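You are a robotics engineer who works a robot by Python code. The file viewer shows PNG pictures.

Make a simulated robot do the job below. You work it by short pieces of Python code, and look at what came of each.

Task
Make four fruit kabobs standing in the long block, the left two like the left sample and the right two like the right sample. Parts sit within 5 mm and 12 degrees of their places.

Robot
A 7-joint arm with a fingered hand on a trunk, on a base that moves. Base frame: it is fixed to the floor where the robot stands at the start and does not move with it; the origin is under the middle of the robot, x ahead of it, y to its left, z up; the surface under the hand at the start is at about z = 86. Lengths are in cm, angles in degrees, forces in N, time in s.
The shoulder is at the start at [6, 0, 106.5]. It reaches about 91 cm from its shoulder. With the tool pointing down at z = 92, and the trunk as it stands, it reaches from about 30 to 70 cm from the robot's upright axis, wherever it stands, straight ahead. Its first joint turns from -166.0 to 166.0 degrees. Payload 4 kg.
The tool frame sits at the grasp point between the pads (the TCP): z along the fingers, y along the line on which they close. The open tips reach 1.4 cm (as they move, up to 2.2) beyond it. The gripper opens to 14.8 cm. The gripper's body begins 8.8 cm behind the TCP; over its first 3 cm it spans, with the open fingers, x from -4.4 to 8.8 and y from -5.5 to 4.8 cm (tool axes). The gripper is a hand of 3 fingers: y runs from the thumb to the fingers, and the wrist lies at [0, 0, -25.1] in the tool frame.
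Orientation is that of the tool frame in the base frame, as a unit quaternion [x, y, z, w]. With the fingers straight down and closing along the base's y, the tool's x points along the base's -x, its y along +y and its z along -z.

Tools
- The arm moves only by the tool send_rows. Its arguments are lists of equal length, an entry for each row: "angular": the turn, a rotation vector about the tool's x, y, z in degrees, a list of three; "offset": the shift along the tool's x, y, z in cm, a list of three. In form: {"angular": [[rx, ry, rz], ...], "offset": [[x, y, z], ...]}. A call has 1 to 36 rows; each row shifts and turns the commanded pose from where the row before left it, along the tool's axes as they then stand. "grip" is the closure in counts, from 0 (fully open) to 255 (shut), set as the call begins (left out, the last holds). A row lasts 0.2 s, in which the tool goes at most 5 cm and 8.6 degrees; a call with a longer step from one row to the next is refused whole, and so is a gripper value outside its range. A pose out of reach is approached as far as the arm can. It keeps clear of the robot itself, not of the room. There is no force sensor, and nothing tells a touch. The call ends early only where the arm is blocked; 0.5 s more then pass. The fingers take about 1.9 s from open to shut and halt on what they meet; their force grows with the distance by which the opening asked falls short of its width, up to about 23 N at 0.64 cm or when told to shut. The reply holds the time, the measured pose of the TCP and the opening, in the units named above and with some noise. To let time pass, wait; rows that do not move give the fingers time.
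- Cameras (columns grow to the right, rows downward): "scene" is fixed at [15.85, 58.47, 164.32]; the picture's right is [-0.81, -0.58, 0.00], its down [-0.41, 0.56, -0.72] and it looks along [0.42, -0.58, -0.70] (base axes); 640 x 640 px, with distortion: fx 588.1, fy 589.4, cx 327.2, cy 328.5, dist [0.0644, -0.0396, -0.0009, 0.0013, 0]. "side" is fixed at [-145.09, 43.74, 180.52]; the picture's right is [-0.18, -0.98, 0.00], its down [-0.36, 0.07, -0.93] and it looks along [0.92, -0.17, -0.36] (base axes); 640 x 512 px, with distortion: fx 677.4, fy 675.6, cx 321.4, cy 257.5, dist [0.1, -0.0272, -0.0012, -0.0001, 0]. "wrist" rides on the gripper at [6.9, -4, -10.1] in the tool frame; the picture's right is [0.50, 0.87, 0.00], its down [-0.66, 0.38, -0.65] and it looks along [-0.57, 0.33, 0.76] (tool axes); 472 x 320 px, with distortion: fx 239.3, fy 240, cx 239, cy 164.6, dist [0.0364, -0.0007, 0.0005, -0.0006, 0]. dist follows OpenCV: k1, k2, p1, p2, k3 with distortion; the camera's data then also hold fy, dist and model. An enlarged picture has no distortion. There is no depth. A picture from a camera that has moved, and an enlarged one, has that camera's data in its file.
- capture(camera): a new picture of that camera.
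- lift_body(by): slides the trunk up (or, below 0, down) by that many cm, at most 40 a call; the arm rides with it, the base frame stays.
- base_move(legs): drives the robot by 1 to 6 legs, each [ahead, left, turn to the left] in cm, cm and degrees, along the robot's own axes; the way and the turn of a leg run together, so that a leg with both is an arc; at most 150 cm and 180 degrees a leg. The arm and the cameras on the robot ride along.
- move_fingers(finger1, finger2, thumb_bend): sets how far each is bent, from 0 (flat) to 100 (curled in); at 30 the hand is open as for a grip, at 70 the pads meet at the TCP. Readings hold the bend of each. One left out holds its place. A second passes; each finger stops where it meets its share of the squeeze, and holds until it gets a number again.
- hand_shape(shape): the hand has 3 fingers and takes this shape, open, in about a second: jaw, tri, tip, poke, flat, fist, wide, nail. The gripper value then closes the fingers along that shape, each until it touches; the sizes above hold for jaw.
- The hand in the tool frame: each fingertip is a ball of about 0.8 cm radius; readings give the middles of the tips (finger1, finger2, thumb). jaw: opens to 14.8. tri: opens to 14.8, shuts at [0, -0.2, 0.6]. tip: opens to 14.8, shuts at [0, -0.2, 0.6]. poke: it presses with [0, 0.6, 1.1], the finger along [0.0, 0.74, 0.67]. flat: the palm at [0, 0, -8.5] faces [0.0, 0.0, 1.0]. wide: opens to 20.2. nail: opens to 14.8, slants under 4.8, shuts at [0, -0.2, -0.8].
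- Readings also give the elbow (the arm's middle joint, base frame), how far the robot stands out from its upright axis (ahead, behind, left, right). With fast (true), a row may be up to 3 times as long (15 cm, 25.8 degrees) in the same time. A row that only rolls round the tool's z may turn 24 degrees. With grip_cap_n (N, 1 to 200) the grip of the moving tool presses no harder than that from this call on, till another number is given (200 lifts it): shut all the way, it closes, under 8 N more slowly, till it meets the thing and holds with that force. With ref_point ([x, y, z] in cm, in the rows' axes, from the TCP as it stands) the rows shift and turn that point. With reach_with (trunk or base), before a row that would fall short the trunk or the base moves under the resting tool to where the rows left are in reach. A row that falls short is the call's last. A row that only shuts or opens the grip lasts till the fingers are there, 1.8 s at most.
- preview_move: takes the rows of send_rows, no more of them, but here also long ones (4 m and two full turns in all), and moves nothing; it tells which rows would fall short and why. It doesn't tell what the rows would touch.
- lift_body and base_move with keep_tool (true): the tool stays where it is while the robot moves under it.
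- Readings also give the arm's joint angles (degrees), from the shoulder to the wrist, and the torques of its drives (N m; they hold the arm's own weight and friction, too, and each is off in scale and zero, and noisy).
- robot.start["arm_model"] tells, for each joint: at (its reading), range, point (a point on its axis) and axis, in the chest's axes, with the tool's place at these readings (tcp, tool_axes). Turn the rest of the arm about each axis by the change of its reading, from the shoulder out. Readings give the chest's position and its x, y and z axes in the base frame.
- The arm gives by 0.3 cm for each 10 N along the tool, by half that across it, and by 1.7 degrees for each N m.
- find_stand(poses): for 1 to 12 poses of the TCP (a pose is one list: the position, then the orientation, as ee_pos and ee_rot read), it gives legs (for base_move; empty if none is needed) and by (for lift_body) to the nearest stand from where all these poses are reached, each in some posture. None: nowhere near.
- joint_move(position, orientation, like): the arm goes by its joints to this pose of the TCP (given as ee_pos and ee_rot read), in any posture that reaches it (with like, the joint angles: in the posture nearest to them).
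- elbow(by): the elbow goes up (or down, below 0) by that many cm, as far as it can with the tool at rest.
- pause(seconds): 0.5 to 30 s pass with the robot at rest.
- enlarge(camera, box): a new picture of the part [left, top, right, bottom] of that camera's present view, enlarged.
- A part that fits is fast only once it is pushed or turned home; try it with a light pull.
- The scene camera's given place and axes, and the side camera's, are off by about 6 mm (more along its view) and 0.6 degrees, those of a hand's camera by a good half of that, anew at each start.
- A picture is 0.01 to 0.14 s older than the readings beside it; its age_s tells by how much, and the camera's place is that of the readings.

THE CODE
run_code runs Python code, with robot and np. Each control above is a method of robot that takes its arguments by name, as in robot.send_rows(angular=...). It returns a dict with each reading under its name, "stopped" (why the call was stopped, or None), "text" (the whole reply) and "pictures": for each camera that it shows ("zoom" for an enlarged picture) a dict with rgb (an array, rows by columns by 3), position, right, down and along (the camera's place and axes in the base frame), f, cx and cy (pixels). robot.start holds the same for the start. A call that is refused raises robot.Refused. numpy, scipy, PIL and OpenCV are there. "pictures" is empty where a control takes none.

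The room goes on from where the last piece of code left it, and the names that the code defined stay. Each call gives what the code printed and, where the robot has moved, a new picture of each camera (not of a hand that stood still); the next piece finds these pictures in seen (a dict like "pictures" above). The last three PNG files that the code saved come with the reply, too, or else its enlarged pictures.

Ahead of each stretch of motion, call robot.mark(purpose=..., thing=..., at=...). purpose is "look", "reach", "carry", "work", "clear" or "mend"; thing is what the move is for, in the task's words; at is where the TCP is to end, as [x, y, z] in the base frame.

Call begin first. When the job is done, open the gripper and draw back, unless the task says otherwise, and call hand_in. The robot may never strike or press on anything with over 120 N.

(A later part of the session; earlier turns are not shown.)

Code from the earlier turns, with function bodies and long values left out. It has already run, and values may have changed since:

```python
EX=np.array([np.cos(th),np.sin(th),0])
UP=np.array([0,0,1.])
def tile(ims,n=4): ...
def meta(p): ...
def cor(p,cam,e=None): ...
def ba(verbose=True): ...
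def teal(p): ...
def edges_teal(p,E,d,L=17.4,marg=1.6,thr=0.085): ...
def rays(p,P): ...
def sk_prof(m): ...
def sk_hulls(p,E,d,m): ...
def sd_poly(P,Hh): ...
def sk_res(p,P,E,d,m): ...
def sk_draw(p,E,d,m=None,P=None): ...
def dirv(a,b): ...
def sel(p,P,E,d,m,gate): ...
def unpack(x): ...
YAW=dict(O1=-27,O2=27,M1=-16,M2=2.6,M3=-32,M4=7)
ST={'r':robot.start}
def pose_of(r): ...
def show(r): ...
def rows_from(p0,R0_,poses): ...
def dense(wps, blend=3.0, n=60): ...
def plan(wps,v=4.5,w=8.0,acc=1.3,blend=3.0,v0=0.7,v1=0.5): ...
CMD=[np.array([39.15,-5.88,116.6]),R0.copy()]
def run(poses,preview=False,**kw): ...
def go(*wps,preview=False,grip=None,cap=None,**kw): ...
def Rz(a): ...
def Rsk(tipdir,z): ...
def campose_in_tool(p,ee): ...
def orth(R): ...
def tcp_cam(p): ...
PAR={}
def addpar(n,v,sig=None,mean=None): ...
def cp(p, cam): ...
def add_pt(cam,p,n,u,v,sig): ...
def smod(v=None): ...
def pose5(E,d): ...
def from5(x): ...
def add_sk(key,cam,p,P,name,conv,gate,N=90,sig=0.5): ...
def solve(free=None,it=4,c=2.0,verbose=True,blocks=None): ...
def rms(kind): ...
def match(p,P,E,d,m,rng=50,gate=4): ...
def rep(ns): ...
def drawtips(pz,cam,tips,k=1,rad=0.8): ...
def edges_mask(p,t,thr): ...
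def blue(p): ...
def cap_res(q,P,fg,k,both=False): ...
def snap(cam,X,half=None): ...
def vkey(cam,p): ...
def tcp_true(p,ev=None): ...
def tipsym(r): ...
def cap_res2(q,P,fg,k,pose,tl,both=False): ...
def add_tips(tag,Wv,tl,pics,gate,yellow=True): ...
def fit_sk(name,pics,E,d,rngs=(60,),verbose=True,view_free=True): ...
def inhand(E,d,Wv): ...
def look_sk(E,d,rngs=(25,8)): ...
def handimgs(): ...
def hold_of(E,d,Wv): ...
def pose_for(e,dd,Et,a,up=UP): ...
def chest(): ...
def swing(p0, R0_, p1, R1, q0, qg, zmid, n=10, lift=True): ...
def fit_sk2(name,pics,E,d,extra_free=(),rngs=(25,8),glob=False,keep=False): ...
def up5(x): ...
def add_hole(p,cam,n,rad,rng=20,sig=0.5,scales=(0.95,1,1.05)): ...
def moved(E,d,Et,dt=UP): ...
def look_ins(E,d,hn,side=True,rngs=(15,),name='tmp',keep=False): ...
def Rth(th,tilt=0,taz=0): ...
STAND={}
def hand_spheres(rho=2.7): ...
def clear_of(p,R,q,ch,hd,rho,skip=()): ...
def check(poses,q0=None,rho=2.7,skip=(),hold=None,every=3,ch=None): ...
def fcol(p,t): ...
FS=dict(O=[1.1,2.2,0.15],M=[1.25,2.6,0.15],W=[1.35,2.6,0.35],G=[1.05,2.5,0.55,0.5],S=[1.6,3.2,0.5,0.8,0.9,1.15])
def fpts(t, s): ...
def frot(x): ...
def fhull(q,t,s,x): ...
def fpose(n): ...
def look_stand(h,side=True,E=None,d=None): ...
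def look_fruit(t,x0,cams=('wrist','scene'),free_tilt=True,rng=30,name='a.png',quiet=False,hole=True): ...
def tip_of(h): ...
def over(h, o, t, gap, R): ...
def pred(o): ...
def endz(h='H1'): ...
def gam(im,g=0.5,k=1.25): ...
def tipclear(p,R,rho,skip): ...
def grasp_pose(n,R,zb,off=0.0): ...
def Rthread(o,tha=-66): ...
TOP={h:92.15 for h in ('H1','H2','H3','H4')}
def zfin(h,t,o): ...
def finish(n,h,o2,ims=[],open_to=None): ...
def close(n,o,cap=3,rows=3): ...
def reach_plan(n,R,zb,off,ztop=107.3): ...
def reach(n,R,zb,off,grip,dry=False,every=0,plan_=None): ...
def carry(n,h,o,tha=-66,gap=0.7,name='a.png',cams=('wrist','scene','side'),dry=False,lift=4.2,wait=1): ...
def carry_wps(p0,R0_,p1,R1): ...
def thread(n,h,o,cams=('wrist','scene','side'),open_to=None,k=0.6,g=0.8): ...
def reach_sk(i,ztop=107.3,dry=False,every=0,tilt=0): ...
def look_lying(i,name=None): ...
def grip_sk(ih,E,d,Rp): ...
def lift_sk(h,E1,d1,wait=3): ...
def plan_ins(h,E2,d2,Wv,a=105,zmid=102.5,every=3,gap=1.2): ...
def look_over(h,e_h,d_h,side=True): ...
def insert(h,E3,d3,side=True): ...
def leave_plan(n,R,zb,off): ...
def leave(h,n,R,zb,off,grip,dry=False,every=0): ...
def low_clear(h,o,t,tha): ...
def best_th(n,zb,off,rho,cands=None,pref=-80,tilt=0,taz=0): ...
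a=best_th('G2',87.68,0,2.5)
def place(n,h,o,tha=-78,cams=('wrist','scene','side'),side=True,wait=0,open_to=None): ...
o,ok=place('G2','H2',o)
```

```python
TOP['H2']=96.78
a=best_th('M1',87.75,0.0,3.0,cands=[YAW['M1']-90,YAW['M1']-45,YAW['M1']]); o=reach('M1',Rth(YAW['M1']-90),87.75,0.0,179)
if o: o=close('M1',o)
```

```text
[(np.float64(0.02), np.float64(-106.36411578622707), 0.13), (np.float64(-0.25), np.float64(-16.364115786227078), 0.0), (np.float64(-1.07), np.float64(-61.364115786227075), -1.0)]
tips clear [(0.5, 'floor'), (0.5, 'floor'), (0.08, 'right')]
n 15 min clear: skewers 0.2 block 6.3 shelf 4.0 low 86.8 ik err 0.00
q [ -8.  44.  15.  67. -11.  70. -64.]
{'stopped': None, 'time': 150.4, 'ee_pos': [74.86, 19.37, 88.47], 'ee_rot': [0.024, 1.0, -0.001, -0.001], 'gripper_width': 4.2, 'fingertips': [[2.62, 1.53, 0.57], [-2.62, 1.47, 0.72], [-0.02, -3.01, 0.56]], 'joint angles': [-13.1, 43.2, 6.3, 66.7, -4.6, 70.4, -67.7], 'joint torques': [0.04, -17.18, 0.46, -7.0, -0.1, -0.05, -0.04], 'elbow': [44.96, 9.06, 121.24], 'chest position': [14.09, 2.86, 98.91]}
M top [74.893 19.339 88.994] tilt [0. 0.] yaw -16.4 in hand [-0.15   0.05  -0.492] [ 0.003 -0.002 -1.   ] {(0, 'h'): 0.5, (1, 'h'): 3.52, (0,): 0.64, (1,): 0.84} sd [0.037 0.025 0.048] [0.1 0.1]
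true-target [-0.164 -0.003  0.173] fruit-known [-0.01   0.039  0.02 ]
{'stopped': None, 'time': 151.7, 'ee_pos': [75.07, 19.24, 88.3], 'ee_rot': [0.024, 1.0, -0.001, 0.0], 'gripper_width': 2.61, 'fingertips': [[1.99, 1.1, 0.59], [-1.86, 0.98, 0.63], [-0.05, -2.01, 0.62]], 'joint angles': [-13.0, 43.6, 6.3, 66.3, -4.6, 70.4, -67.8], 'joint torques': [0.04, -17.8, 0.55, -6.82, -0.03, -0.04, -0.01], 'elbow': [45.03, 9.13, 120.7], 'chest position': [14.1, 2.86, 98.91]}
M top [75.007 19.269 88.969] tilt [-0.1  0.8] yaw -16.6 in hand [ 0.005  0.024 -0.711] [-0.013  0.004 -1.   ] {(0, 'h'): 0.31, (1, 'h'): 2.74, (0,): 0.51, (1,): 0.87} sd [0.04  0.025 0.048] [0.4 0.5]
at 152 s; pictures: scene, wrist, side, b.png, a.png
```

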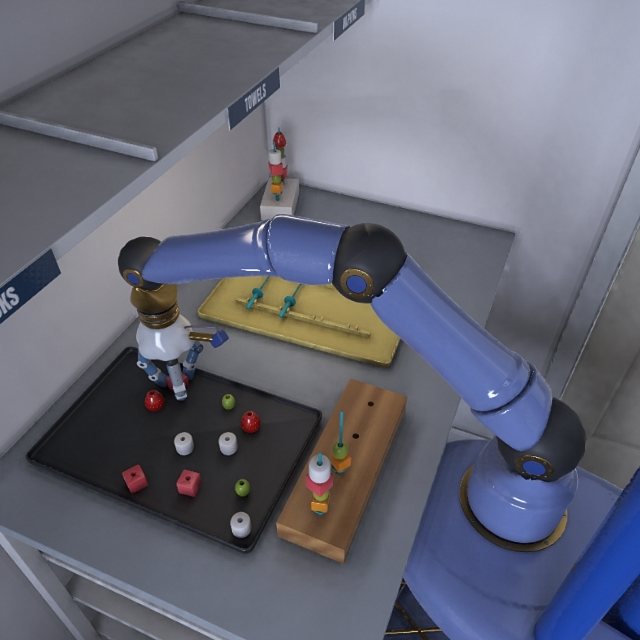

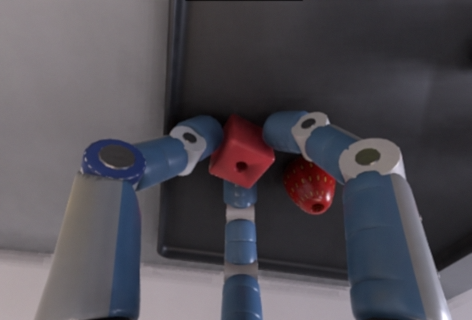

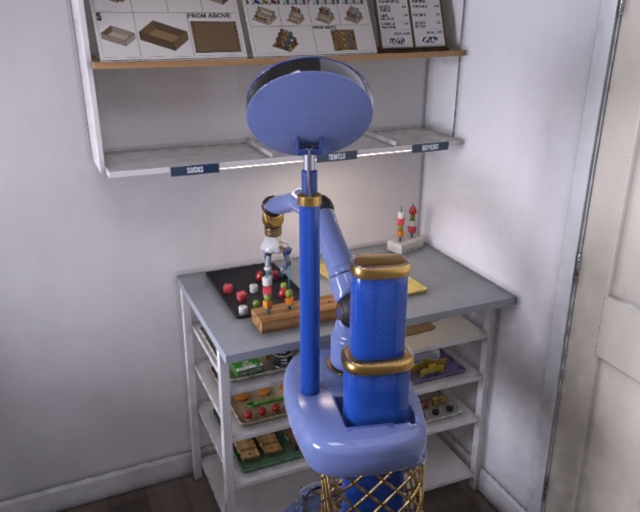

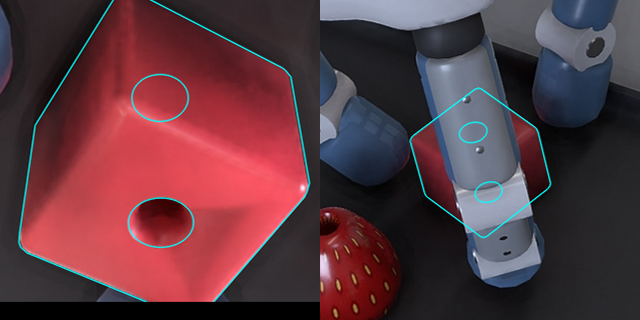

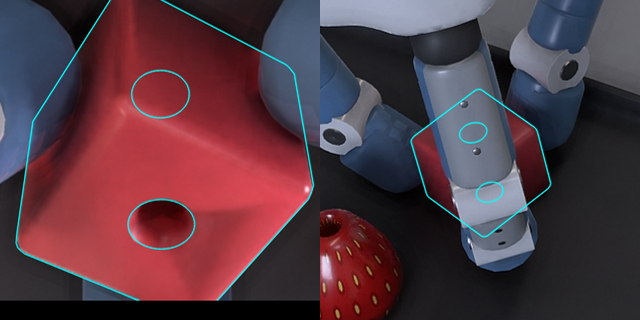

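```python
o,ok=place('M1','H2',o,wait=2); print(ok)
```

```text
H2 end-hole [ 0.001 -0.047 -2.968] dir [-0.003  0.001  1.   ] tip-hole [-0.046 -0.025 14.19 ] {0: 1.17, 1: 1.16} [0.018 0.019 0.023 0.001 0.002]
low clear ([np.float64(2.38), np.float64(1.97), np.float64(1.97)], array([-30., -15.,   5., 126.,   1.,  67., -81.]), np.float64(0.0))
n 16 min clear: skewers 1.8 block 10.8 shelf 4.3 low 86.7 ik err 0.00
{'stopped': None, 'time': 155.3, 'ee_pos': [41.61, 18.76, 106.59], 'ee_rot': [-0.217, 0.976, 0.004, 0.005], 'gripper_width': 2.6, 'fingertips': [[1.99, 1.1, 0.59], [-1.86, 0.98, 0.63], [-0.05, -2.01, 0.62]], 'joint angles': [-15.5, -17.3, 15.4, 113.7, 4.8, 82.4, -85.2], 'joint torques': [0.26, -2.82, -0.73, -7.19, 0.0, 0.05, -0.05], 'elbow': [13.35, 1.79, 132.19], 'chest position': [14.1, 2.87, 98.91]}
M top [ 41.514  18.673 107.431] tilt [ 1.  -0.3] yaw 11.7 in hand [-0.005  0.049 -0.702] [ 0.001 -0.007 -1.   ] {(0, 'h'): 0.63, (1, 'h'): 0.16, (0,): 0.66, (1,): 1.24, (2,): 1.19} sd [0.011 0.014 0.016] [0.4 0.4]
moved in hand [-0.009  0.024  0.009] bottom - tip [-0.148 -0.028  0.519]
after 3 cm: slip 0.02 tilt 0.9 top-tip [0.072 0.087] in hand [-0.007  0.059 -0.69 ] true-cmd [-0.046  0.003 -0.053] stopped None
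{'stopped': None, 'time': 159.6, 'ee_pos': [41.89, 18.69, 98.89], 'ee_rot': [-0.217, 0.976, 0.0, 0.006], 'gripper_width': 4.34, 'fingertips': [[2.58, 1.41, 0.55], [-2.6, 1.5, 0.6], [-0.02, -3.04, 0.57]], 'joint angles': [-16.1, -15.0, 16.6, 125.8, 4.3, 67.9, -84.2], 'joint torques': [0.07, -3.58, -0.62, -6.79, -0.07, -0.04, 0.0], 'elbow': [14.62, 1.97, 132.41], 'chest position': [14.09, 2.86, 98.91]}
rests with its top at 99.37 (expected 99.38) off axis [0.019 0.045] tilt [ 0.031 -0.661]
True
at 160 s; pictures: scene, wrist, side, b.png, a.png
```

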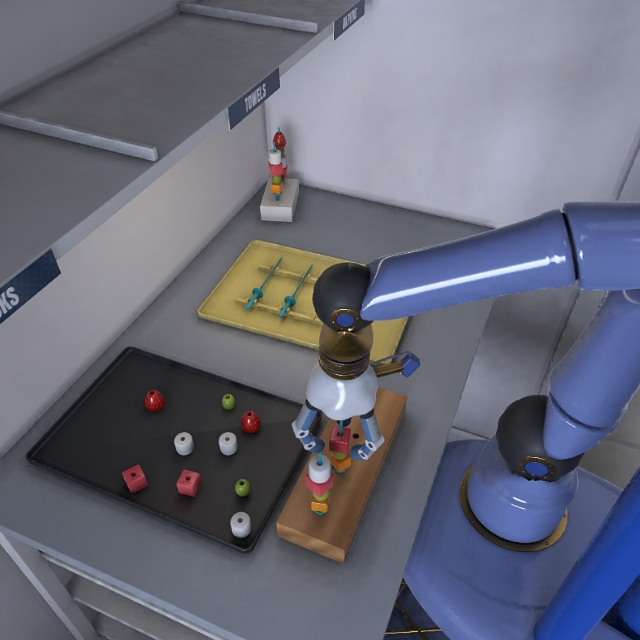

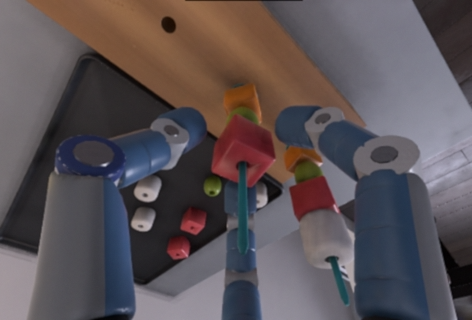

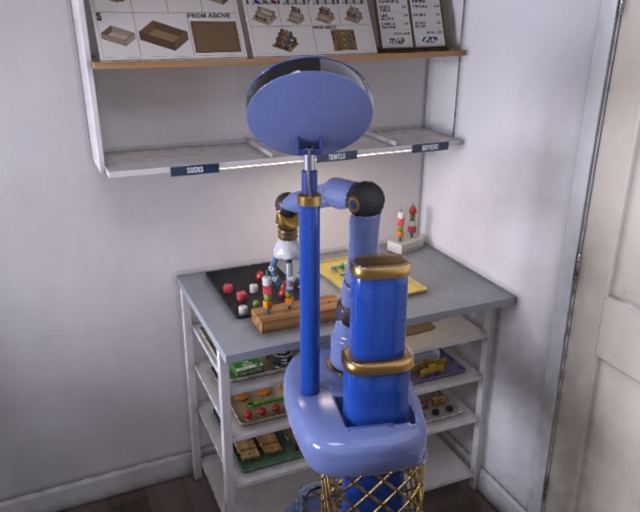

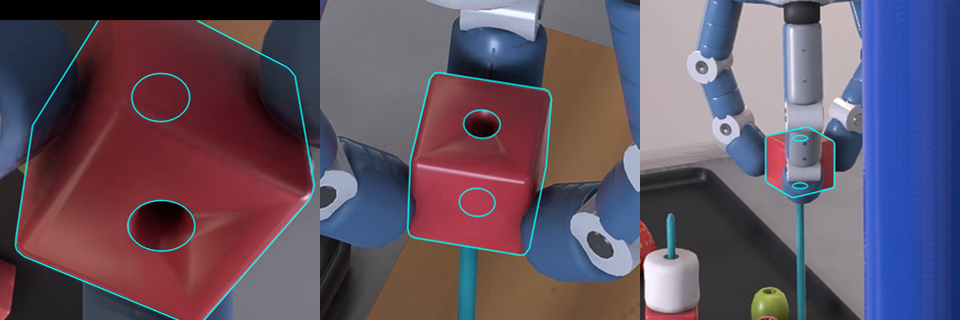

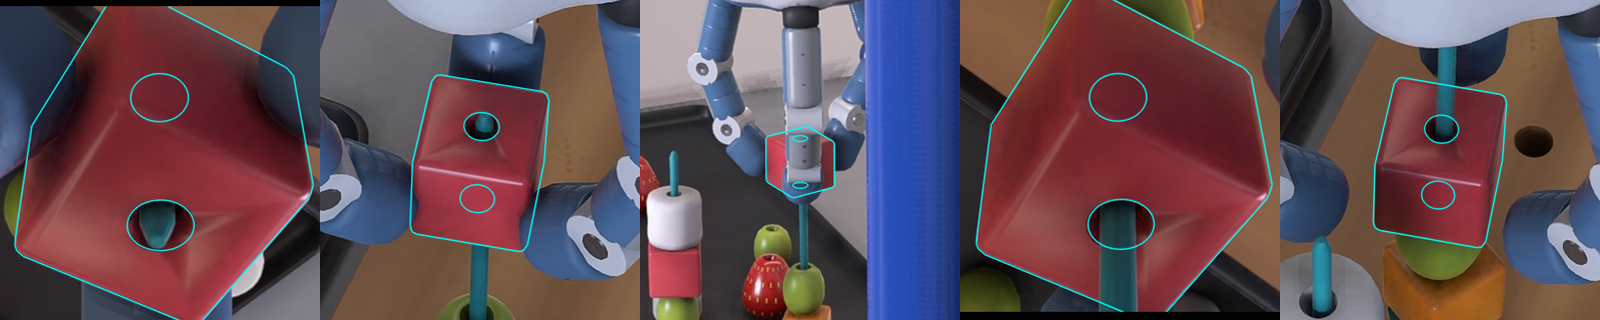

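```python
a=best_th('W1',87.75,0.2,2.85); o=reach('W1',Rth(a),87.75,0.15,185)
if o: o=close('W1',o)
```

```text
[(0.6, -80, 0.6), (0.58, -75, 0.6), (0.58, -85, 0.6)]
tips clear [(0.5, 'floor'), (0.5, 'floor'), (0.5, 'floor')]
n 13 min clear: skewers 0.0 block 8.5 shelf 4.8 low 86.8 ik err 0.00
q [-17.  33.  17.  86. -10.  62. -77.]
{'stopped': None, 'time': 162.6, 'ee_pos': [65.06, 27.39, 88.1], 'ee_rot': [-0.202, 0.979, 0.001, -0.001], 'gripper_width': 4.05, 'fingertips': [[2.44, 1.41, 0.6], [-2.39, 1.48, 0.64], [0.07, -2.71, 0.56]], 'joint angles': [-18.2, 33.1, 14.7, 85.9, -8.9, 62.2, -78.3], 'joint torques': [0.23, -15.93, 1.08, -6.03, 0.02, -0.1, -0.04], 'elbow': [40.16, 10.56, 125.35], 'chest position': [14.1, 2.86, 98.91]}
W top [65.    27.533 88.982] tilt [-0. -0.] yaw -0.0 in hand [-0.059  0.19  -0.777] [ 0.002  0.001 -1.   ] {(0, 'h'): 0.72, (1, 'h'): 0.3, (0,): 0.82, (1,): 1.07} sd [0.036 0.022 0.055] [0.1 0.1]
true-target [-0.047 -0.051 -0.125] fruit-known [-0.007  0.009  0.007]
{'stopped': None, 'time': 164.4, 'ee_pos': [65.12, 27.4, 88.18], 'ee_rot': [-0.202, 0.979, 0.001, 0.0], 'gripper_width': 2.19, 'fingertips': [[1.66, 1.05, 0.61], [-1.67, 1.0, 0.62], [0.03, -1.79, 0.55]], 'joint angles': [-18.2, 33.0, 14.8, 85.9, -8.9, 62.3, -78.3], 'joint torques': [0.0, -15.31, 0.86, -6.55, -0.01, -0.07, 0.0], 'elbow': [40.16, 10.56, 125.35], 'chest position': [14.1, 2.86, 98.91]}
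W top [64.911 27.58  89.006] tilt [-0.4 -0.9] yaw -0.0 in hand [-0.019  0.279 -0.671] [ 0.012  0.014 -1.   ] {(0, 'h'): 0.66, (1, 'h'): 0.37, (0,): 0.82, (1,): 1.44} sd [0.038 0.026 0.056] [0.6 0.7]
at 164 s; pictures: scene, wrist, side, b.png, a.png
```

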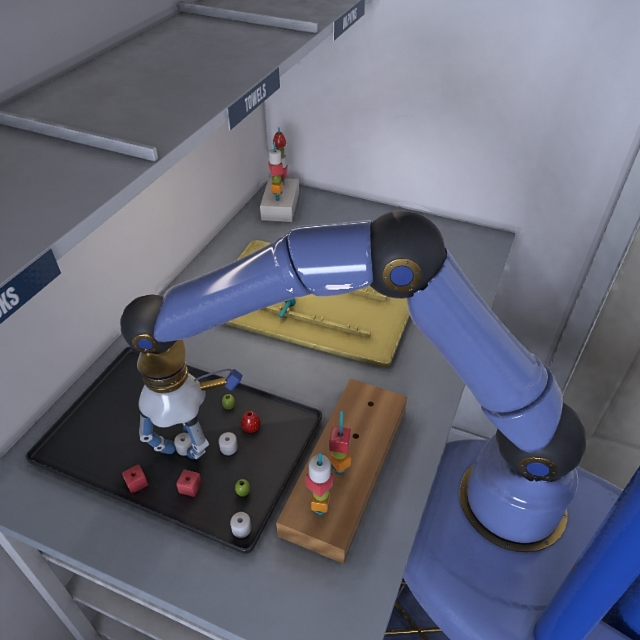

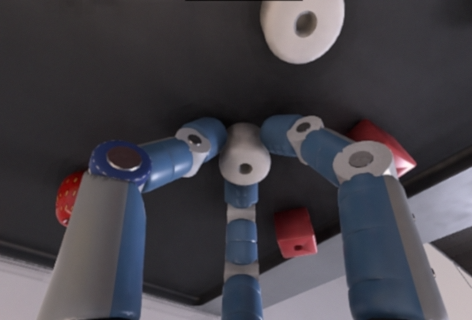

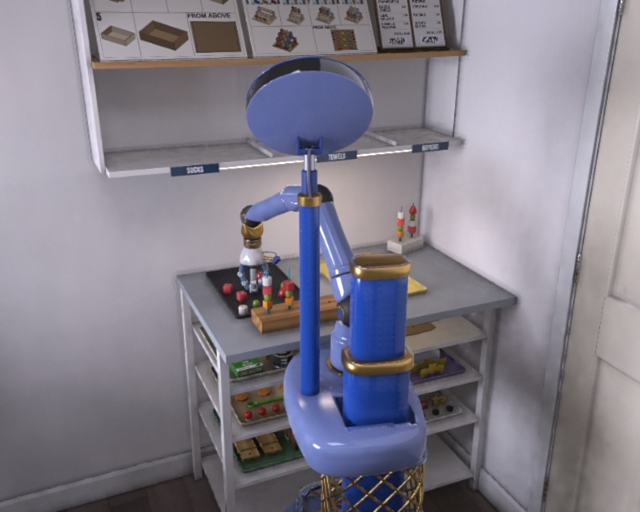

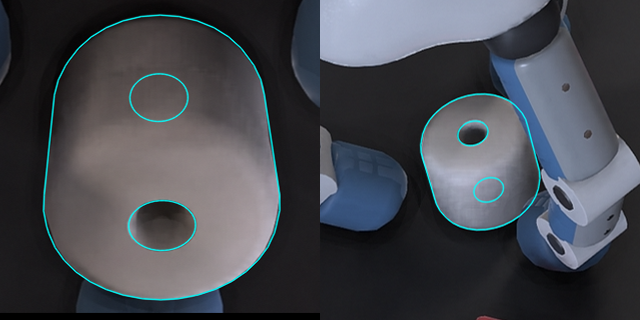

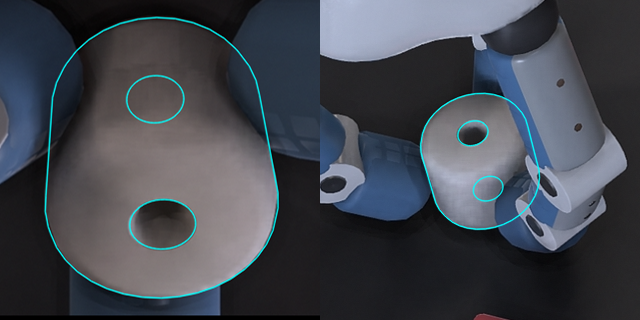

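```python
o,ok=place('W1','H2',o); print(ok)
```

```text
H2 end-hole [-0.011 -0.029 -2.987] dir [ 0.001 -0.002  1.   ] tip-hole [ 0.006 -0.057 14.17 ] {0: 1.37, 1: 1.26} [0.019 0.018 0.022 0.001 0.001]
low clear ([np.float64(2.66), np.float64(2.28), np.float64(2.43)], array([-29., -15.,   5., 122.,   2.,  74., -82.]), np.float64(0.0))
n 12 min clear: skewers 1.6 block 10.6 shelf 5.0 low 87.9 ik err 0.00
{'stopped': None, 'time': 167.4, 'ee_pos': [41.92, 18.39, 106.8], 'ee_rot': [-0.219, 0.976, 0.005, -0.007], 'gripper_width': 2.16, 'fingertips': [[1.66, 1.05, 0.61], [-1.67, 1.0, 0.62], [0.03, -1.79, 0.55]], 'joint angles': [-13.7, -16.3, 16.0, 112.9, 5.3, 83.4, -86.8], 'joint torques': [0.06, -3.41, -0.65, -7.36, -0.04, 0.03, -0.04], 'elbow': [13.89, 2.13, 132.0], 'chest position': [14.08, 2.86, 98.91]}
W top [ 41.785  18.67  107.368] tilt [ 0.4 -0.1] yaw 2.0 in hand [ 0.051  0.238 -0.736] [ 0.013  0.01  -1.   ] {(0, 'h'): 0.53, (1, 'h'): 0.15, (0,): 0.79, (1,): 1.52, (2,): 2.03} sd [0.014 0.016 0.017] [0.5 0.6]
moved in hand [ 0.07  -0.041 -0.066] bottom - tip [ 0.064 -0.028  0.532]
after 3 cm: slip 0.04 tilt 0.7 top-tip [-0.052  0.088] in hand [ 0.025  0.24  -0.7  ] true-cmd [ 0.02   0.113 -0.165] stopped None
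{'stopped': None, 'time': 171.1, 'ee_pos': [41.73, 18.42, 101.49], 'ee_rot': [-0.219, 0.976, 0.005, -0.007], 'gripper_width': 4.05, 'fingertips': [[2.52, 1.43, 0.58], [-2.5, 1.51, 0.65], [-0.05, -2.93, 0.58]], 'joint angles': [-14.2, -15.4, 16.6, 121.5, 5.4, 73.8, -86.5], 'joint torques': [-0.06, -3.49, -0.5, -6.94, -0.04, 0.0, -0.01], 'elbow': [14.55, 2.34, 132.3], 'chest position': [14.09, 2.86, 98.91]}
rests with its top at 102.03 (expected 101.93) off axis [-0.048  0.   ] tilt [0.533 0.167]
True
at 171 s; pictures: scene, wrist, side, b.png, a.png
```

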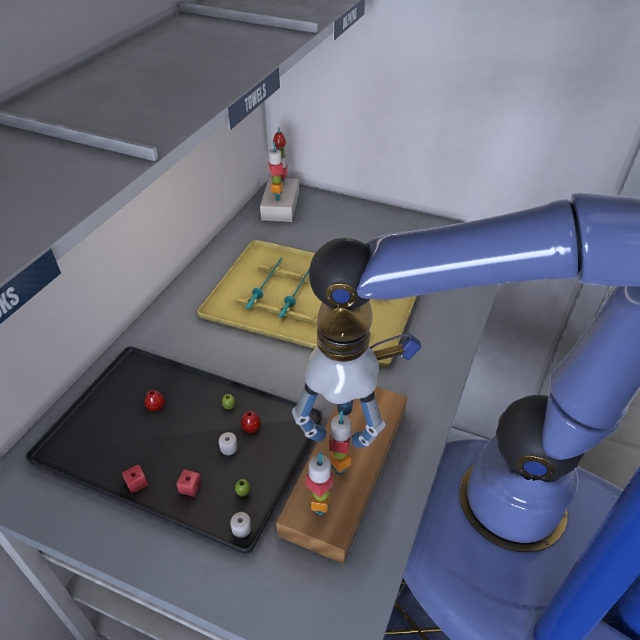

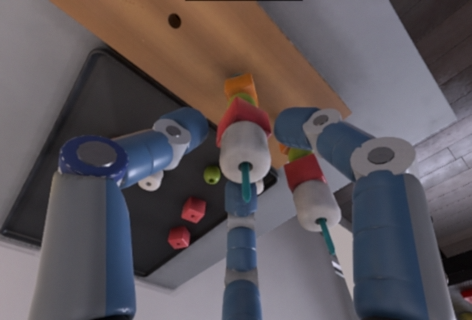

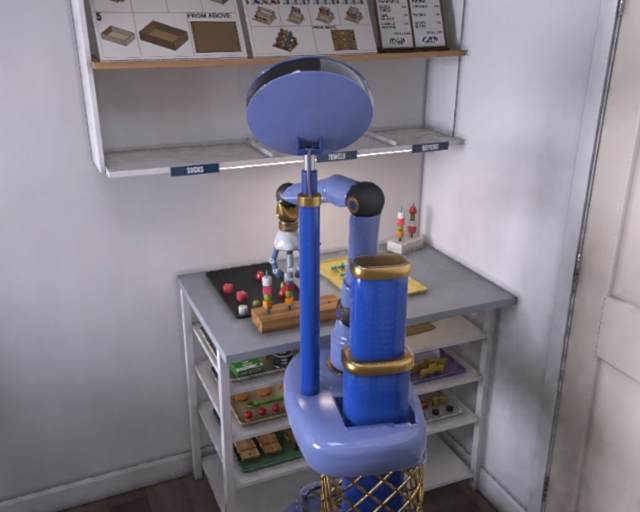

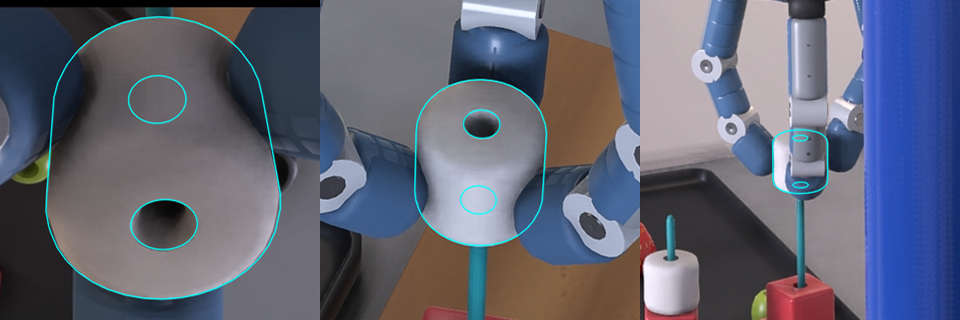

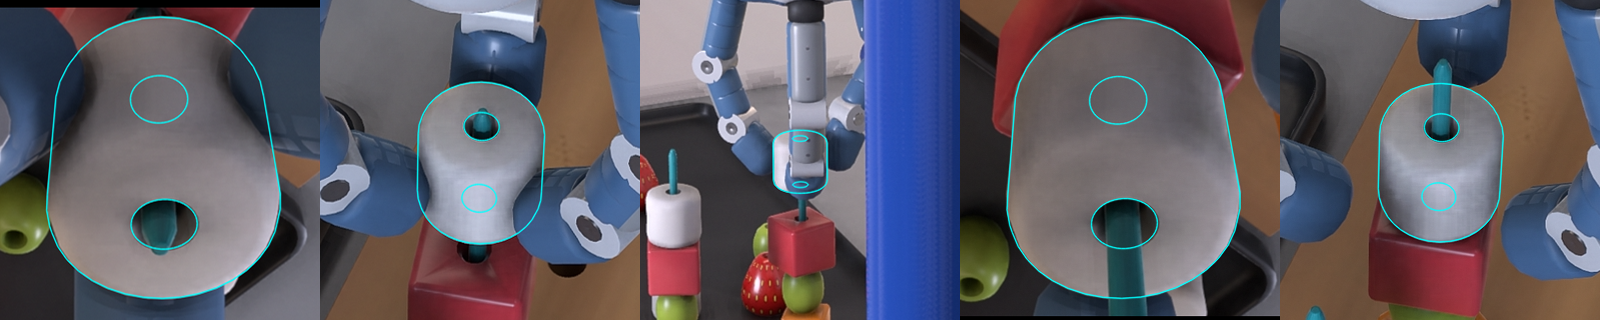

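```python
out=reach_sk(2,every=4)
if out: E,d,Rp=out; ih=look_lying(2)
```

```text
0 [ 44.9   8.4 102.9] skewers -0.1 block 11.2 shelf 18.5 low 101.3  [-14. -16.  17. 119.   5.  77. -86.] 0.0
4 [ 50.4  -0.1 105.7] skewers 7.1 block 14.2 shelf 13.0 low 104.2  [   3.  -10.   17.  109.    3.   81. -108.] 0.0
8 [ 59.2 -13.6  98.1] skewers 17.7 block 9.8 shelf 6.1 low 96.6  [  18.   10.   17.  101.   -3.   69. -131.] 0.0
12 [ 68.4 -27.9  93.7] skewers 16.1 block 15.7 shelf 5.3 low 92.2  [  25.   37.   17.   70.  -10.   75. -144.] 0.0
15 [ 69.3 -29.2  88.4] skewers 15.9 block 15.1 shelf 10.0 low 86.9  [  26.   42.   17.   71.  -12.   69. -144.] 0.0
n 16 min clear: skewers -0.1 block 9.3 shelf 4.3 low 86.9 ik err 0.00
[  26.   42.   17.   71.  -12.   69. -144.]
{'stopped': None, 'time': 175.2, 'ee_pos': [74.03, -12.74, 88.47], 'ee_rot': [-0.386, 0.923, 0.002, 0.0], 'gripper_width': 2.45, 'fingertips': [[1.74, 0.99, 0.57], [-1.88, 1.0, 0.62], [-0.03, -2.2, 0.58]], 'joint angles': [13.2, 41.1, -5.2, 70.5, 3.9, 68.8, -153.8], 'joint torques': [0.14, -17.37, -0.28, -6.4, -0.07, -0.14, -0.01], 'elbow': [44.25, -2.85, 121.66], 'chest position': [14.09, 2.85, 98.91]}
{'s': np.float64(9.54), 'lat': np.float64(0.32), 'z': np.float64(0.66), 'yaw': np.float64(-0.4), 'pitch': np.float64(-0.3)} {0: 2.15, 1: 1.17, 2: 1.1} [ 0.011  0.015 -0.107 -0.068 -0.121  0.198]
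at 175 s; pictures: scene, wrist, side, a.png
```

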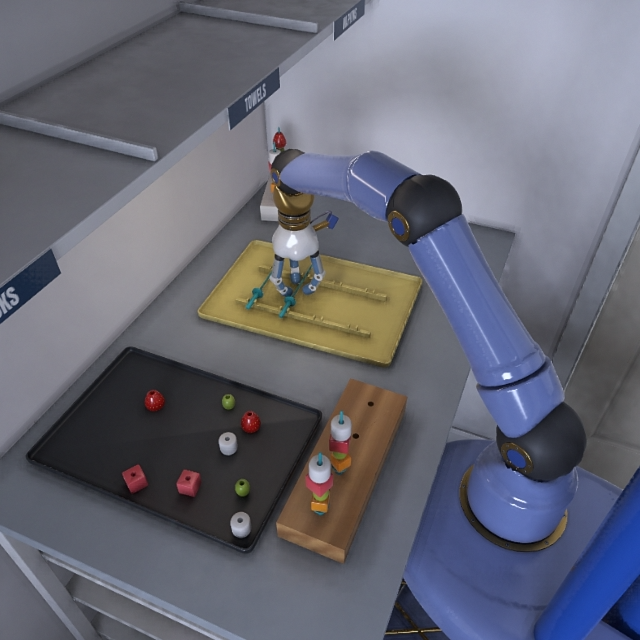

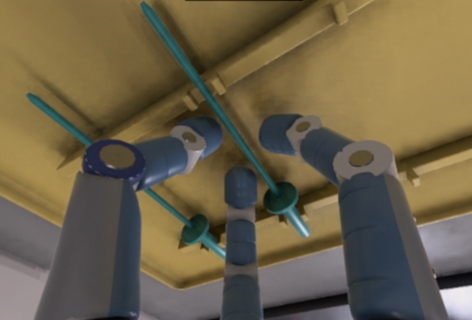

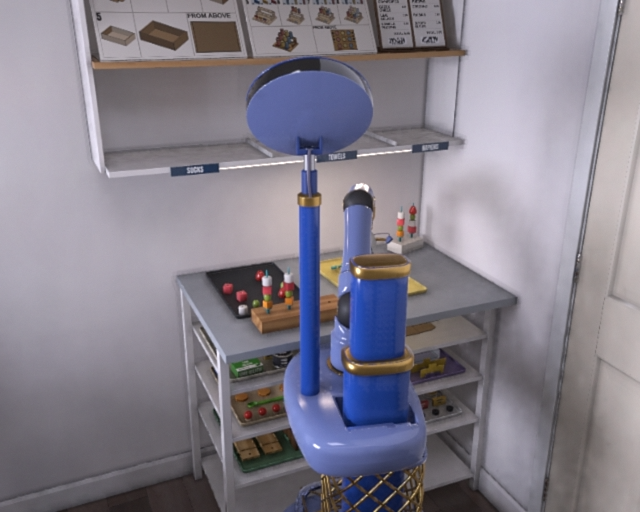

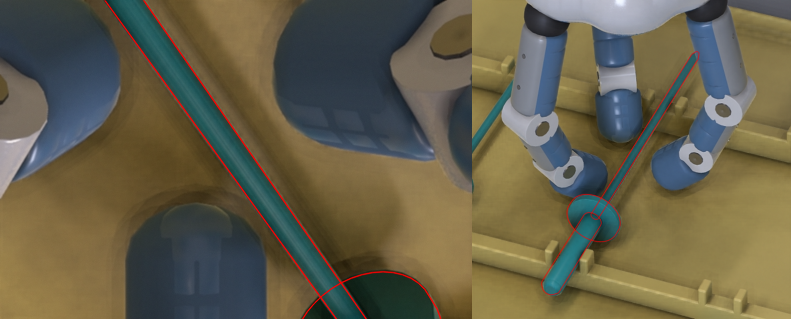

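```python
E1,d1,Wv,pics=grip_sk(ih,E,d,Rp)
ih1=inhand(E1,d1,Wv)
if 0.3<ih1['z']<0.8 and abs(ih1['pitch'])<2:
    E2,d2,Wv,pics=lift_sk('H3',E1,d1)
    poses,e_h,d_h=plan_ins('H3',E2,d2,Wv,a=95,every=3)
```

```text
178.3 [71.0, 63.0, 63.0] [[0.58, 0.42, 0.55], [-1.88, 1.0, 0.62], [-0.03, -2.2, 0.58]]
tmp [71.499 -3.572 87.857 -1.296 -0.002] [0.006 0.01  0.014 0.001 0.002] {('tmp', 0): 1.88, ('tmp', 1): 1.44, ('tmp', 2): 0.65, ('tmp', 3): 3.72}
{'s': np.float64(9.5), 'lat': np.float64(-0.18), 'z': np.float64(0.51), 'yaw': np.float64(-0.4), 'pitch': np.float64(-0.1)}
{'stopped': None, 'time': 179.9, 'ee_pos': [73.8, -12.68, 90.27], 'ee_rot': [-0.386, 0.923, 0.002, 0.0], 'gripper_width': 0.95, 'fingertips': [[0.41, 0.34, 0.41], [-1.88, 1.04, 0.61], [-0.03, -2.2, 0.58]], 'joint angles': [13.3, 39.6, -5.1, 69.7, 3.6, 71.0, -153.7], 'joint torques': [-0.59, -17.5, -0.3, -6.74, -0.06, -0.13, 0.03], 'elbow': [43.77, -3.17, 122.82], 'chest position': [14.11, 2.85, 98.91]}
tmp [71.704 -3.391 89.742 -1.319  0.004] [0.006 0.012 0.016 0.001 0.003] {('tmp', 0): 1.65, ('tmp', 1): 1.33, ('tmp', 2): 0.73, ('tmp', 3): 3.66}
{'s': np.float64(9.53), 'lat': np.float64(-0.28), 'z': np.float64(0.53), 'yaw': np.float64(1.0), 'pitch': np.float64(-0.5)}
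0 [ 68.9 -29.2  91.6] skewers 14.7 block 15.1 shelf 7.2 low 90.1 end [ 69.  -19.6  91. ] tip [ 69.4 -36.7  91.1] [  13.   39.   -5.   69.    3.   73. -154.] 0.0
3 [ 66.2 -26.1  95.5] skewers 15.1 block 15.4 shelf 3.9 low 93.7 end [ 68.9 -16.9  96. ] tip [ 64.4 -33.3  94.1] [  14.   36.   -5.   67.    8.   85. -139.] 0.0
6 [ 62.8 -22.1  98.1] skewers 15.4 block 15.7 shelf 2.8 low 96.0 end [ 68.6 -14.6  99.1] tip [ 58.5 -28.1  96.3] [  15.   34.   -5.   69.   14.   95. -120.] 0.0
9 [ 59.6 -18.1 100.3] skewers 15.8 block 14.5 shelf 3.5 low 98.1 end [ 67.6 -12.9 100.7] tip [ 53.3 -22.1  98.9] [  16.   31.   -5.   74.   20.  102. -100.] 0.0
12 [ 56.5 -14.1 102. ] skewers 16.8 block 12.2 shelf 5.8 low 99.8 end [ 65.6 -11.5 100.7] tip [ 49.2 -15.9 102. ] [ 17.  27.  -5.  81.  26. 107. -80.] 0.0
15 [ 53.7 -10.2 103.2] skewers 17.0 block 11.8 shelf 9.3 low 100.3 end [62.4 -9.7 99.5] tip [ 46.3 -10.2 105.2] [ 18.  24.  -5.  91.  33. 110. -61.] 0.0
18 [ 50.9  -6.5 103.9] skewers 14.1 block 10.5 shelf 13.9 low 99.8 end [58.1 -7.2 97.6] tip [ 44.8  -5.3 108.2] [ 19.  21.  -5. 101.  39. 111. -44.] 0.0
21 [ 48.4  -3.  104.1] skewers 9.5 block 8.8 shelf 19.3 low 98.9 end [52.8 -3.8 95.7] tip [ 44.4  -1.5 110.4] [ 20.  19.  -5. 113.  44. 112. -27.] 0.0
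24 [ 46.1   0.2 103.7] skewers 5.4 block 8.0 shelf 22.9 low 98.1 end [47.1  0.2 94.2] tip [ 44.7   1.1 111.1] [ 21.  19.  -5. 124.  49. 112. -13.] 0.0
27 [ 45.2   1.5 100.9] skewers 4.1 block 5.3 shelf 25.9 low 95.4 end [44.9  2.  91.3] tip [ 44.9   2.  108.4] [ 21.  24.  -5. 129.  50. 109. -12.] 0.0
28 [45.2  1.5 96.4] skewers 4.1 block 0.8 shelf 25.1 low 90.9 end [44.9  2.  86.8] tip [ 44.9   2.  103.9] [ 21.  31.  -5. 129.  49. 105. -18.] 0.0
n 29 min clear: skewers 4.1 block 0.8 shelf 2.8 low 90.1 ik err 0.00
skewer to kabobs 6.8
every row is in reach
fingertips at the last pose, as now bent (base frame): [[44.2, 12.5, 96.3], [42.5, 12.0, 94.5], [42.6, 12.0, 98.1]]
at 180 s; pictures: scene, wrist, side, a.png, b.png
```

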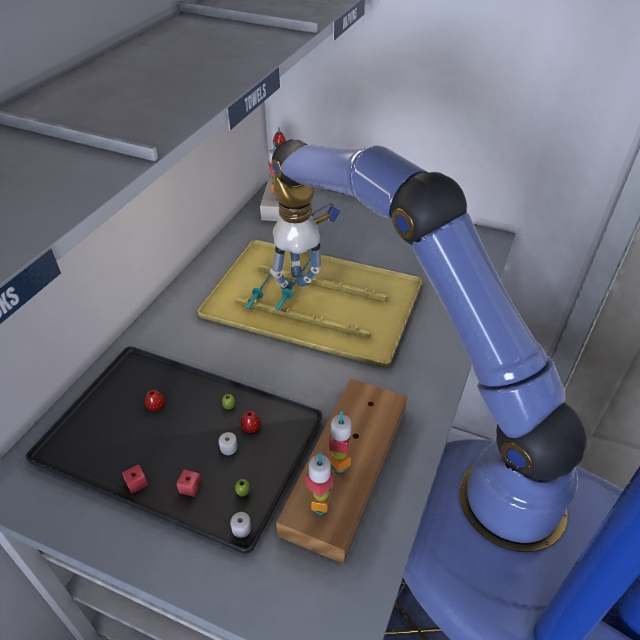

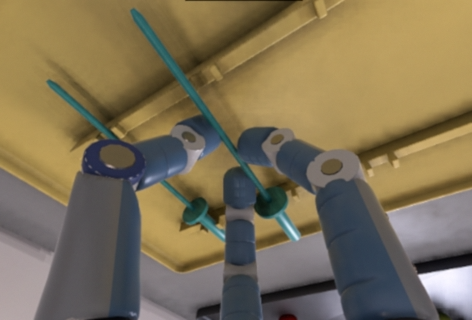

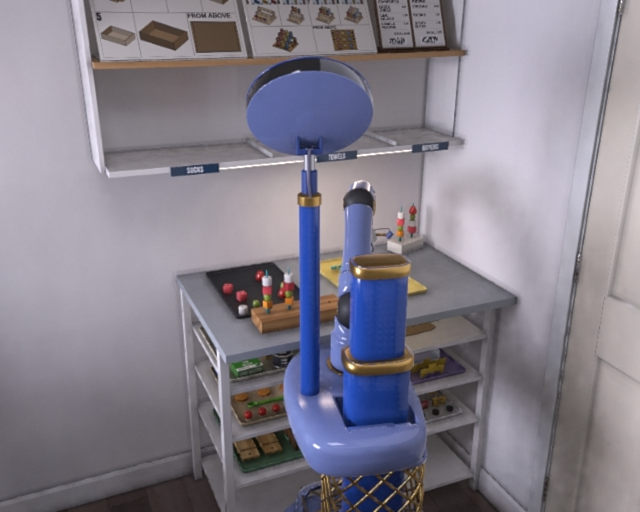

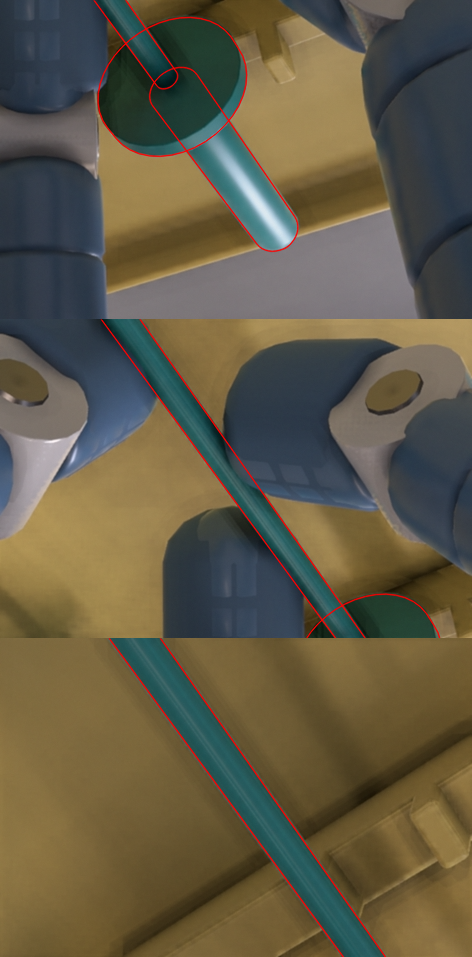

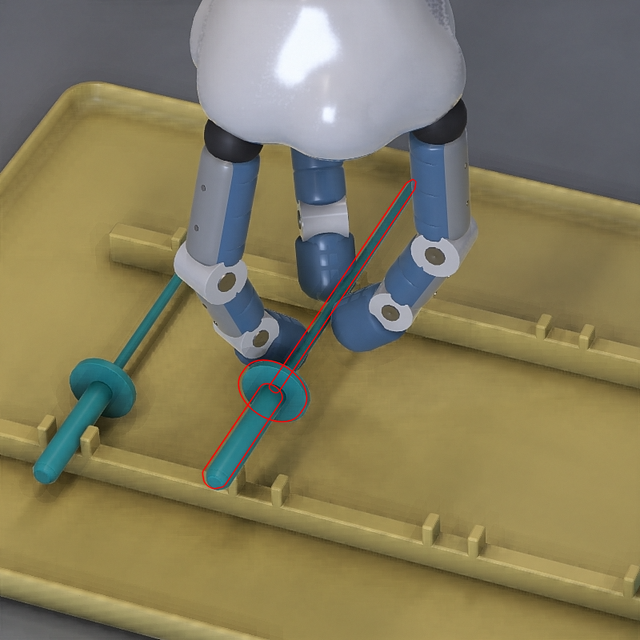

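```python
def plan_ins(h,E2,d2,Wv,a=105,zmid=102.5,every=3,gap=1.2,pull=0):
    e_h,d_h=hold_of(E2,d2,Wv); p1,R1=pose_for(e_h,d_h,PAR[h]+UP*gap,a); p0=CMD[0]+UP*2.0
    W_,qa,qb,e=swing(p0,CMD[1],p1+UP*2.5,R1,ST['r']['joint angles'],[5,25,0,130,65,98,-15],zmid)
    W_=[(p-EX*pull*np.sin(np.pi*((i+1)/10)**0.6),R) for i,(p,R) in enumerate(W_)]
    poses=plan([(CMD[0],CMD[1]),(p0,CMD[1])]+W_+[(p1+UP*2.5,R1),(p1,R1)],v=4.2,w=8.0,blend=2.0,v1=0.3)
    check(poses+[(p1-UP*(gap+3.3),R1)],rho=2.0,hold=(e_h,d_h),every=every)
    dm=min(np.linalg.norm((p+R@(e_h+d_h*s_)-PAR[k])[:2]) for p,R in poses for s_ in np.linspace(0,17.1,10) for k in STAND); print('skewer to kabobs',round(dm,1))
    tx=run((poses+[(p1-UP*(gap+3.3),R1)])[:36],preview=True)['text']; print(tx[:200])
    return (poses if tx.startswith('every row') else None),e_h,d_h
poses,e_h,d_h=plan_ins('H3',E2,d2,Wv,a=95,every=6,pull=3.5,zmid=101.5)
r=run(poses); show(r)
E3,d3,Wv=look_over('H3',e_h,d_h,side=False)
```

```text
0 [ 68.9 -29.1  91.7] skewers 14.7 block 15.1 shelf 7.1 low 90.2 end [ 69.  -19.6  91.1] tip [ 69.3 -36.7  91.2] [  13.   39.   -5.   69.    3.   73. -153.] 0.0
6 [ 59.1 -21.7  97.4] skewers 16.1 block 14.1 shelf 5.1 low 95.3 end [ 65.2 -14.4  98.4] tip [ 54.5 -27.4  95.6] [  17.   28.   -5.   79.   13.   91. -120.] 0.0
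12 [ 52.9 -13.4 101.2] skewers 17.2 block 10.2 shelf 9.2 low 98.9 end [ 62.  -11.2  99.5] tip [ 45.4 -14.8 101.5] [ 19.  23.  -5.  91.  25. 105. -80.] 0.0
18 [ 48.5  -5.6 103.3] skewers 11.3 block 8.8 shelf 16.9 low 98.8 end [55.1 -6.5 96.4] tip [ 42.8  -4.3 108.1] [ 21.  19.  -5. 108.  38. 111. -42.] 0.0
24 [ 45.4   1.  103.4] skewers 4.5 block 7.8 shelf 23.8 low 97.9 end [45.5  1.4 93.9] tip [ 44.7   1.7 110.9] [ 21.  20.  -5. 127.  50. 112. -10.] 0.0
27 [45.2  1.5 96.4] skewers 4.1 block 0.8 shelf 25.1 low 90.9 end [44.9  2.  86.8] tip [ 44.9   2.  103.9] [ 21.  31.  -5. 129.  49. 105. -18.] 0.0
n 28 min clear: skewers 4.1 block 0.8 shelf 4.8 low 90.2 ik err 0.00
skewer to kabobs 6.8
every row is in reach
fingertips at the last pose, as now bent (base frame): [[44.2, 12.5, 96.3], [42.5, 12.0, 94.5], [42.6, 12.0, 98.1]]
{'stopped': None, 'time': 185.7, 'ee_pos': [43.57, 11.66, 100.81], 'ee_rot': [-0.644, -0.295, -0.079, 0.701], 'gripper_width': 0.97, 'fingertips': [[0.47, 0.27, 0.34], [-1.88, 1.04, 0.61], [-0.03, -2.2, 0.58]], 'joint angles': [12.8, 24.7, -14.3, 129.4, 50.6, 111.9, -14.8], 'joint torques': [-0.33, -11.21, -0.74, -3.47, 0.26, 0.87, 0.01], 'elbow': [36.6, -1.74, 128.01], 'chest position': [14.1, 2.85, 98.97]}
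{0: 1.6, 1: 1.42, 2: 2.91, 3: 1.05} view err [ 0.055 -0.028  0.071  0.01   0.066 -0.033]
{'s': np.float64(9.48), 'lat': np.float64(-0.27), 'z': np.float64(0.34), 'yaw': np.float64(1.1), 'pitch': np.float64(-1.5)}
end - hole [-0.003  0.019  1.248] dir [ 0.007 -0.02   1.   ] sd [0.011 0.014 0.013 0.002 0.002]
at 186 s; pictures: scene, wrist, side, b.png, a.png
```

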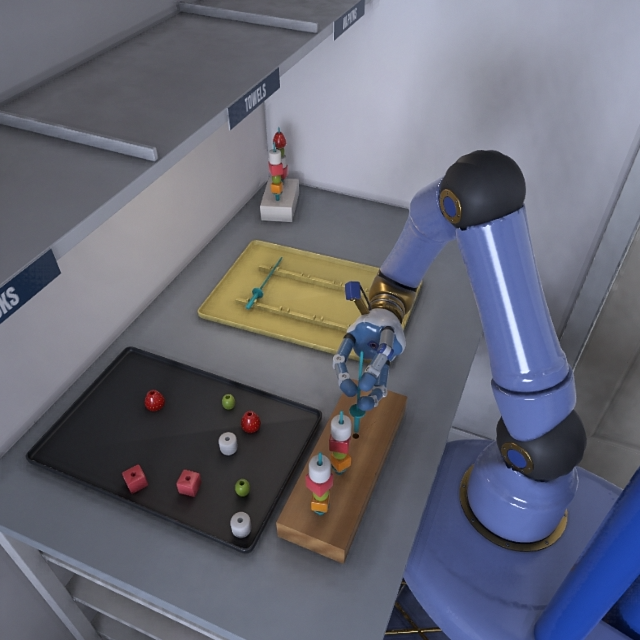

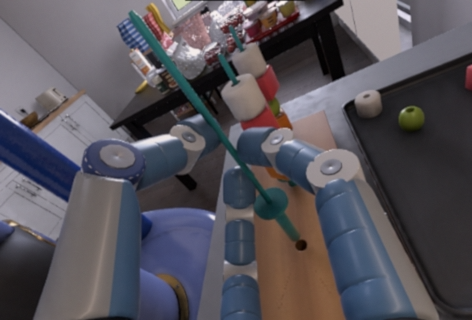

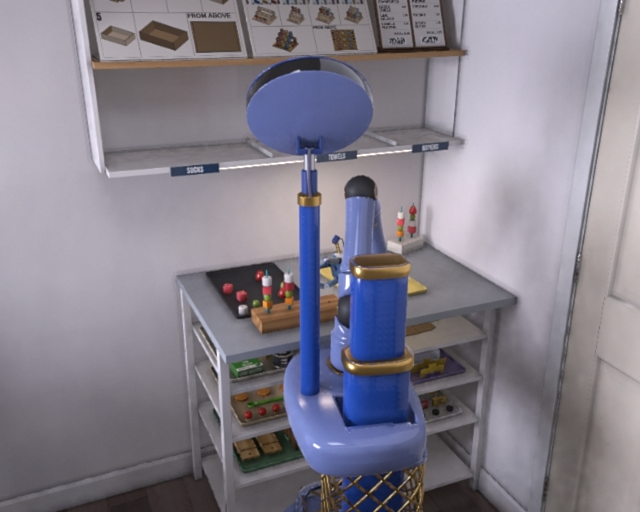

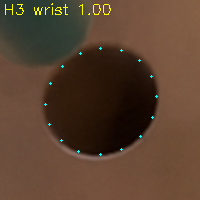

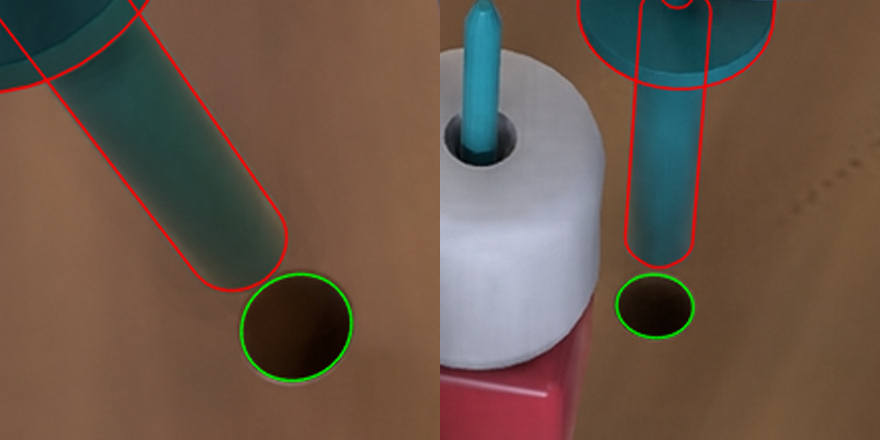

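```python
E5,d5,ok=insert('H3',E3,d3,side=False); print(ok)
```

```text
{0: 1.42, 1: 1.44, 2: 3.1, 3: 1.31} view err [ 0.034 -0.02  -0.014  0.022  0.072 -0.054]
{'s': np.float64(9.44), 'lat': np.float64(-0.26), 'z': np.float64(0.31), 'yaw': np.float64(1.0), 'pitch': np.float64(-1.4)}
end - hole [-0.016  0.045  0.261] dir [ 0.005 -0.002  1.   ] sd [0.022 0.035 0.052 0.002 0.002]
{'stopped': None, 'time': 188.4, 'ee_pos': [43.69, 11.88, 96.35], 'ee_rot': [-0.65, -0.296, -0.077, 0.696], 'gripper_width': 0.85, 'fingertips': [[0.43, 0.2, 0.39], [-1.88, 0.89, 0.58], [-0.03, -2.2, 0.58]], 'joint angles': [13.2, 31.3, -13.5, 129.5, 49.9, 107.2, -20.4], 'joint torques': [0.1, -11.54, -0.49, -2.69, 0.1, 0.54, 0.01], 'elbow': [39.89, -2.5, 125.9], 'chest position': [14.1, 2.85, 98.98]}
{0: 1.63, 1: 2.03, 2: 2.3, 3: 1.02} view err [ 0.116 -0.063  0.003 -0.008  0.03   0.084]
{'s': np.float64(9.31), 'lat': np.float64(-0.32), 'z': np.float64(0.26), 'yaw': np.float64(1.0), 'pitch': np.float64(-1.8)}
end - hole [ 0.074 -0.054 -3.078] dir [ 0.004 -0.009  1.   ] sd [0.023 0.037 0.053 0.002 0.002]
True
at 188 s; pictures: scene, wrist, side, a.png
```

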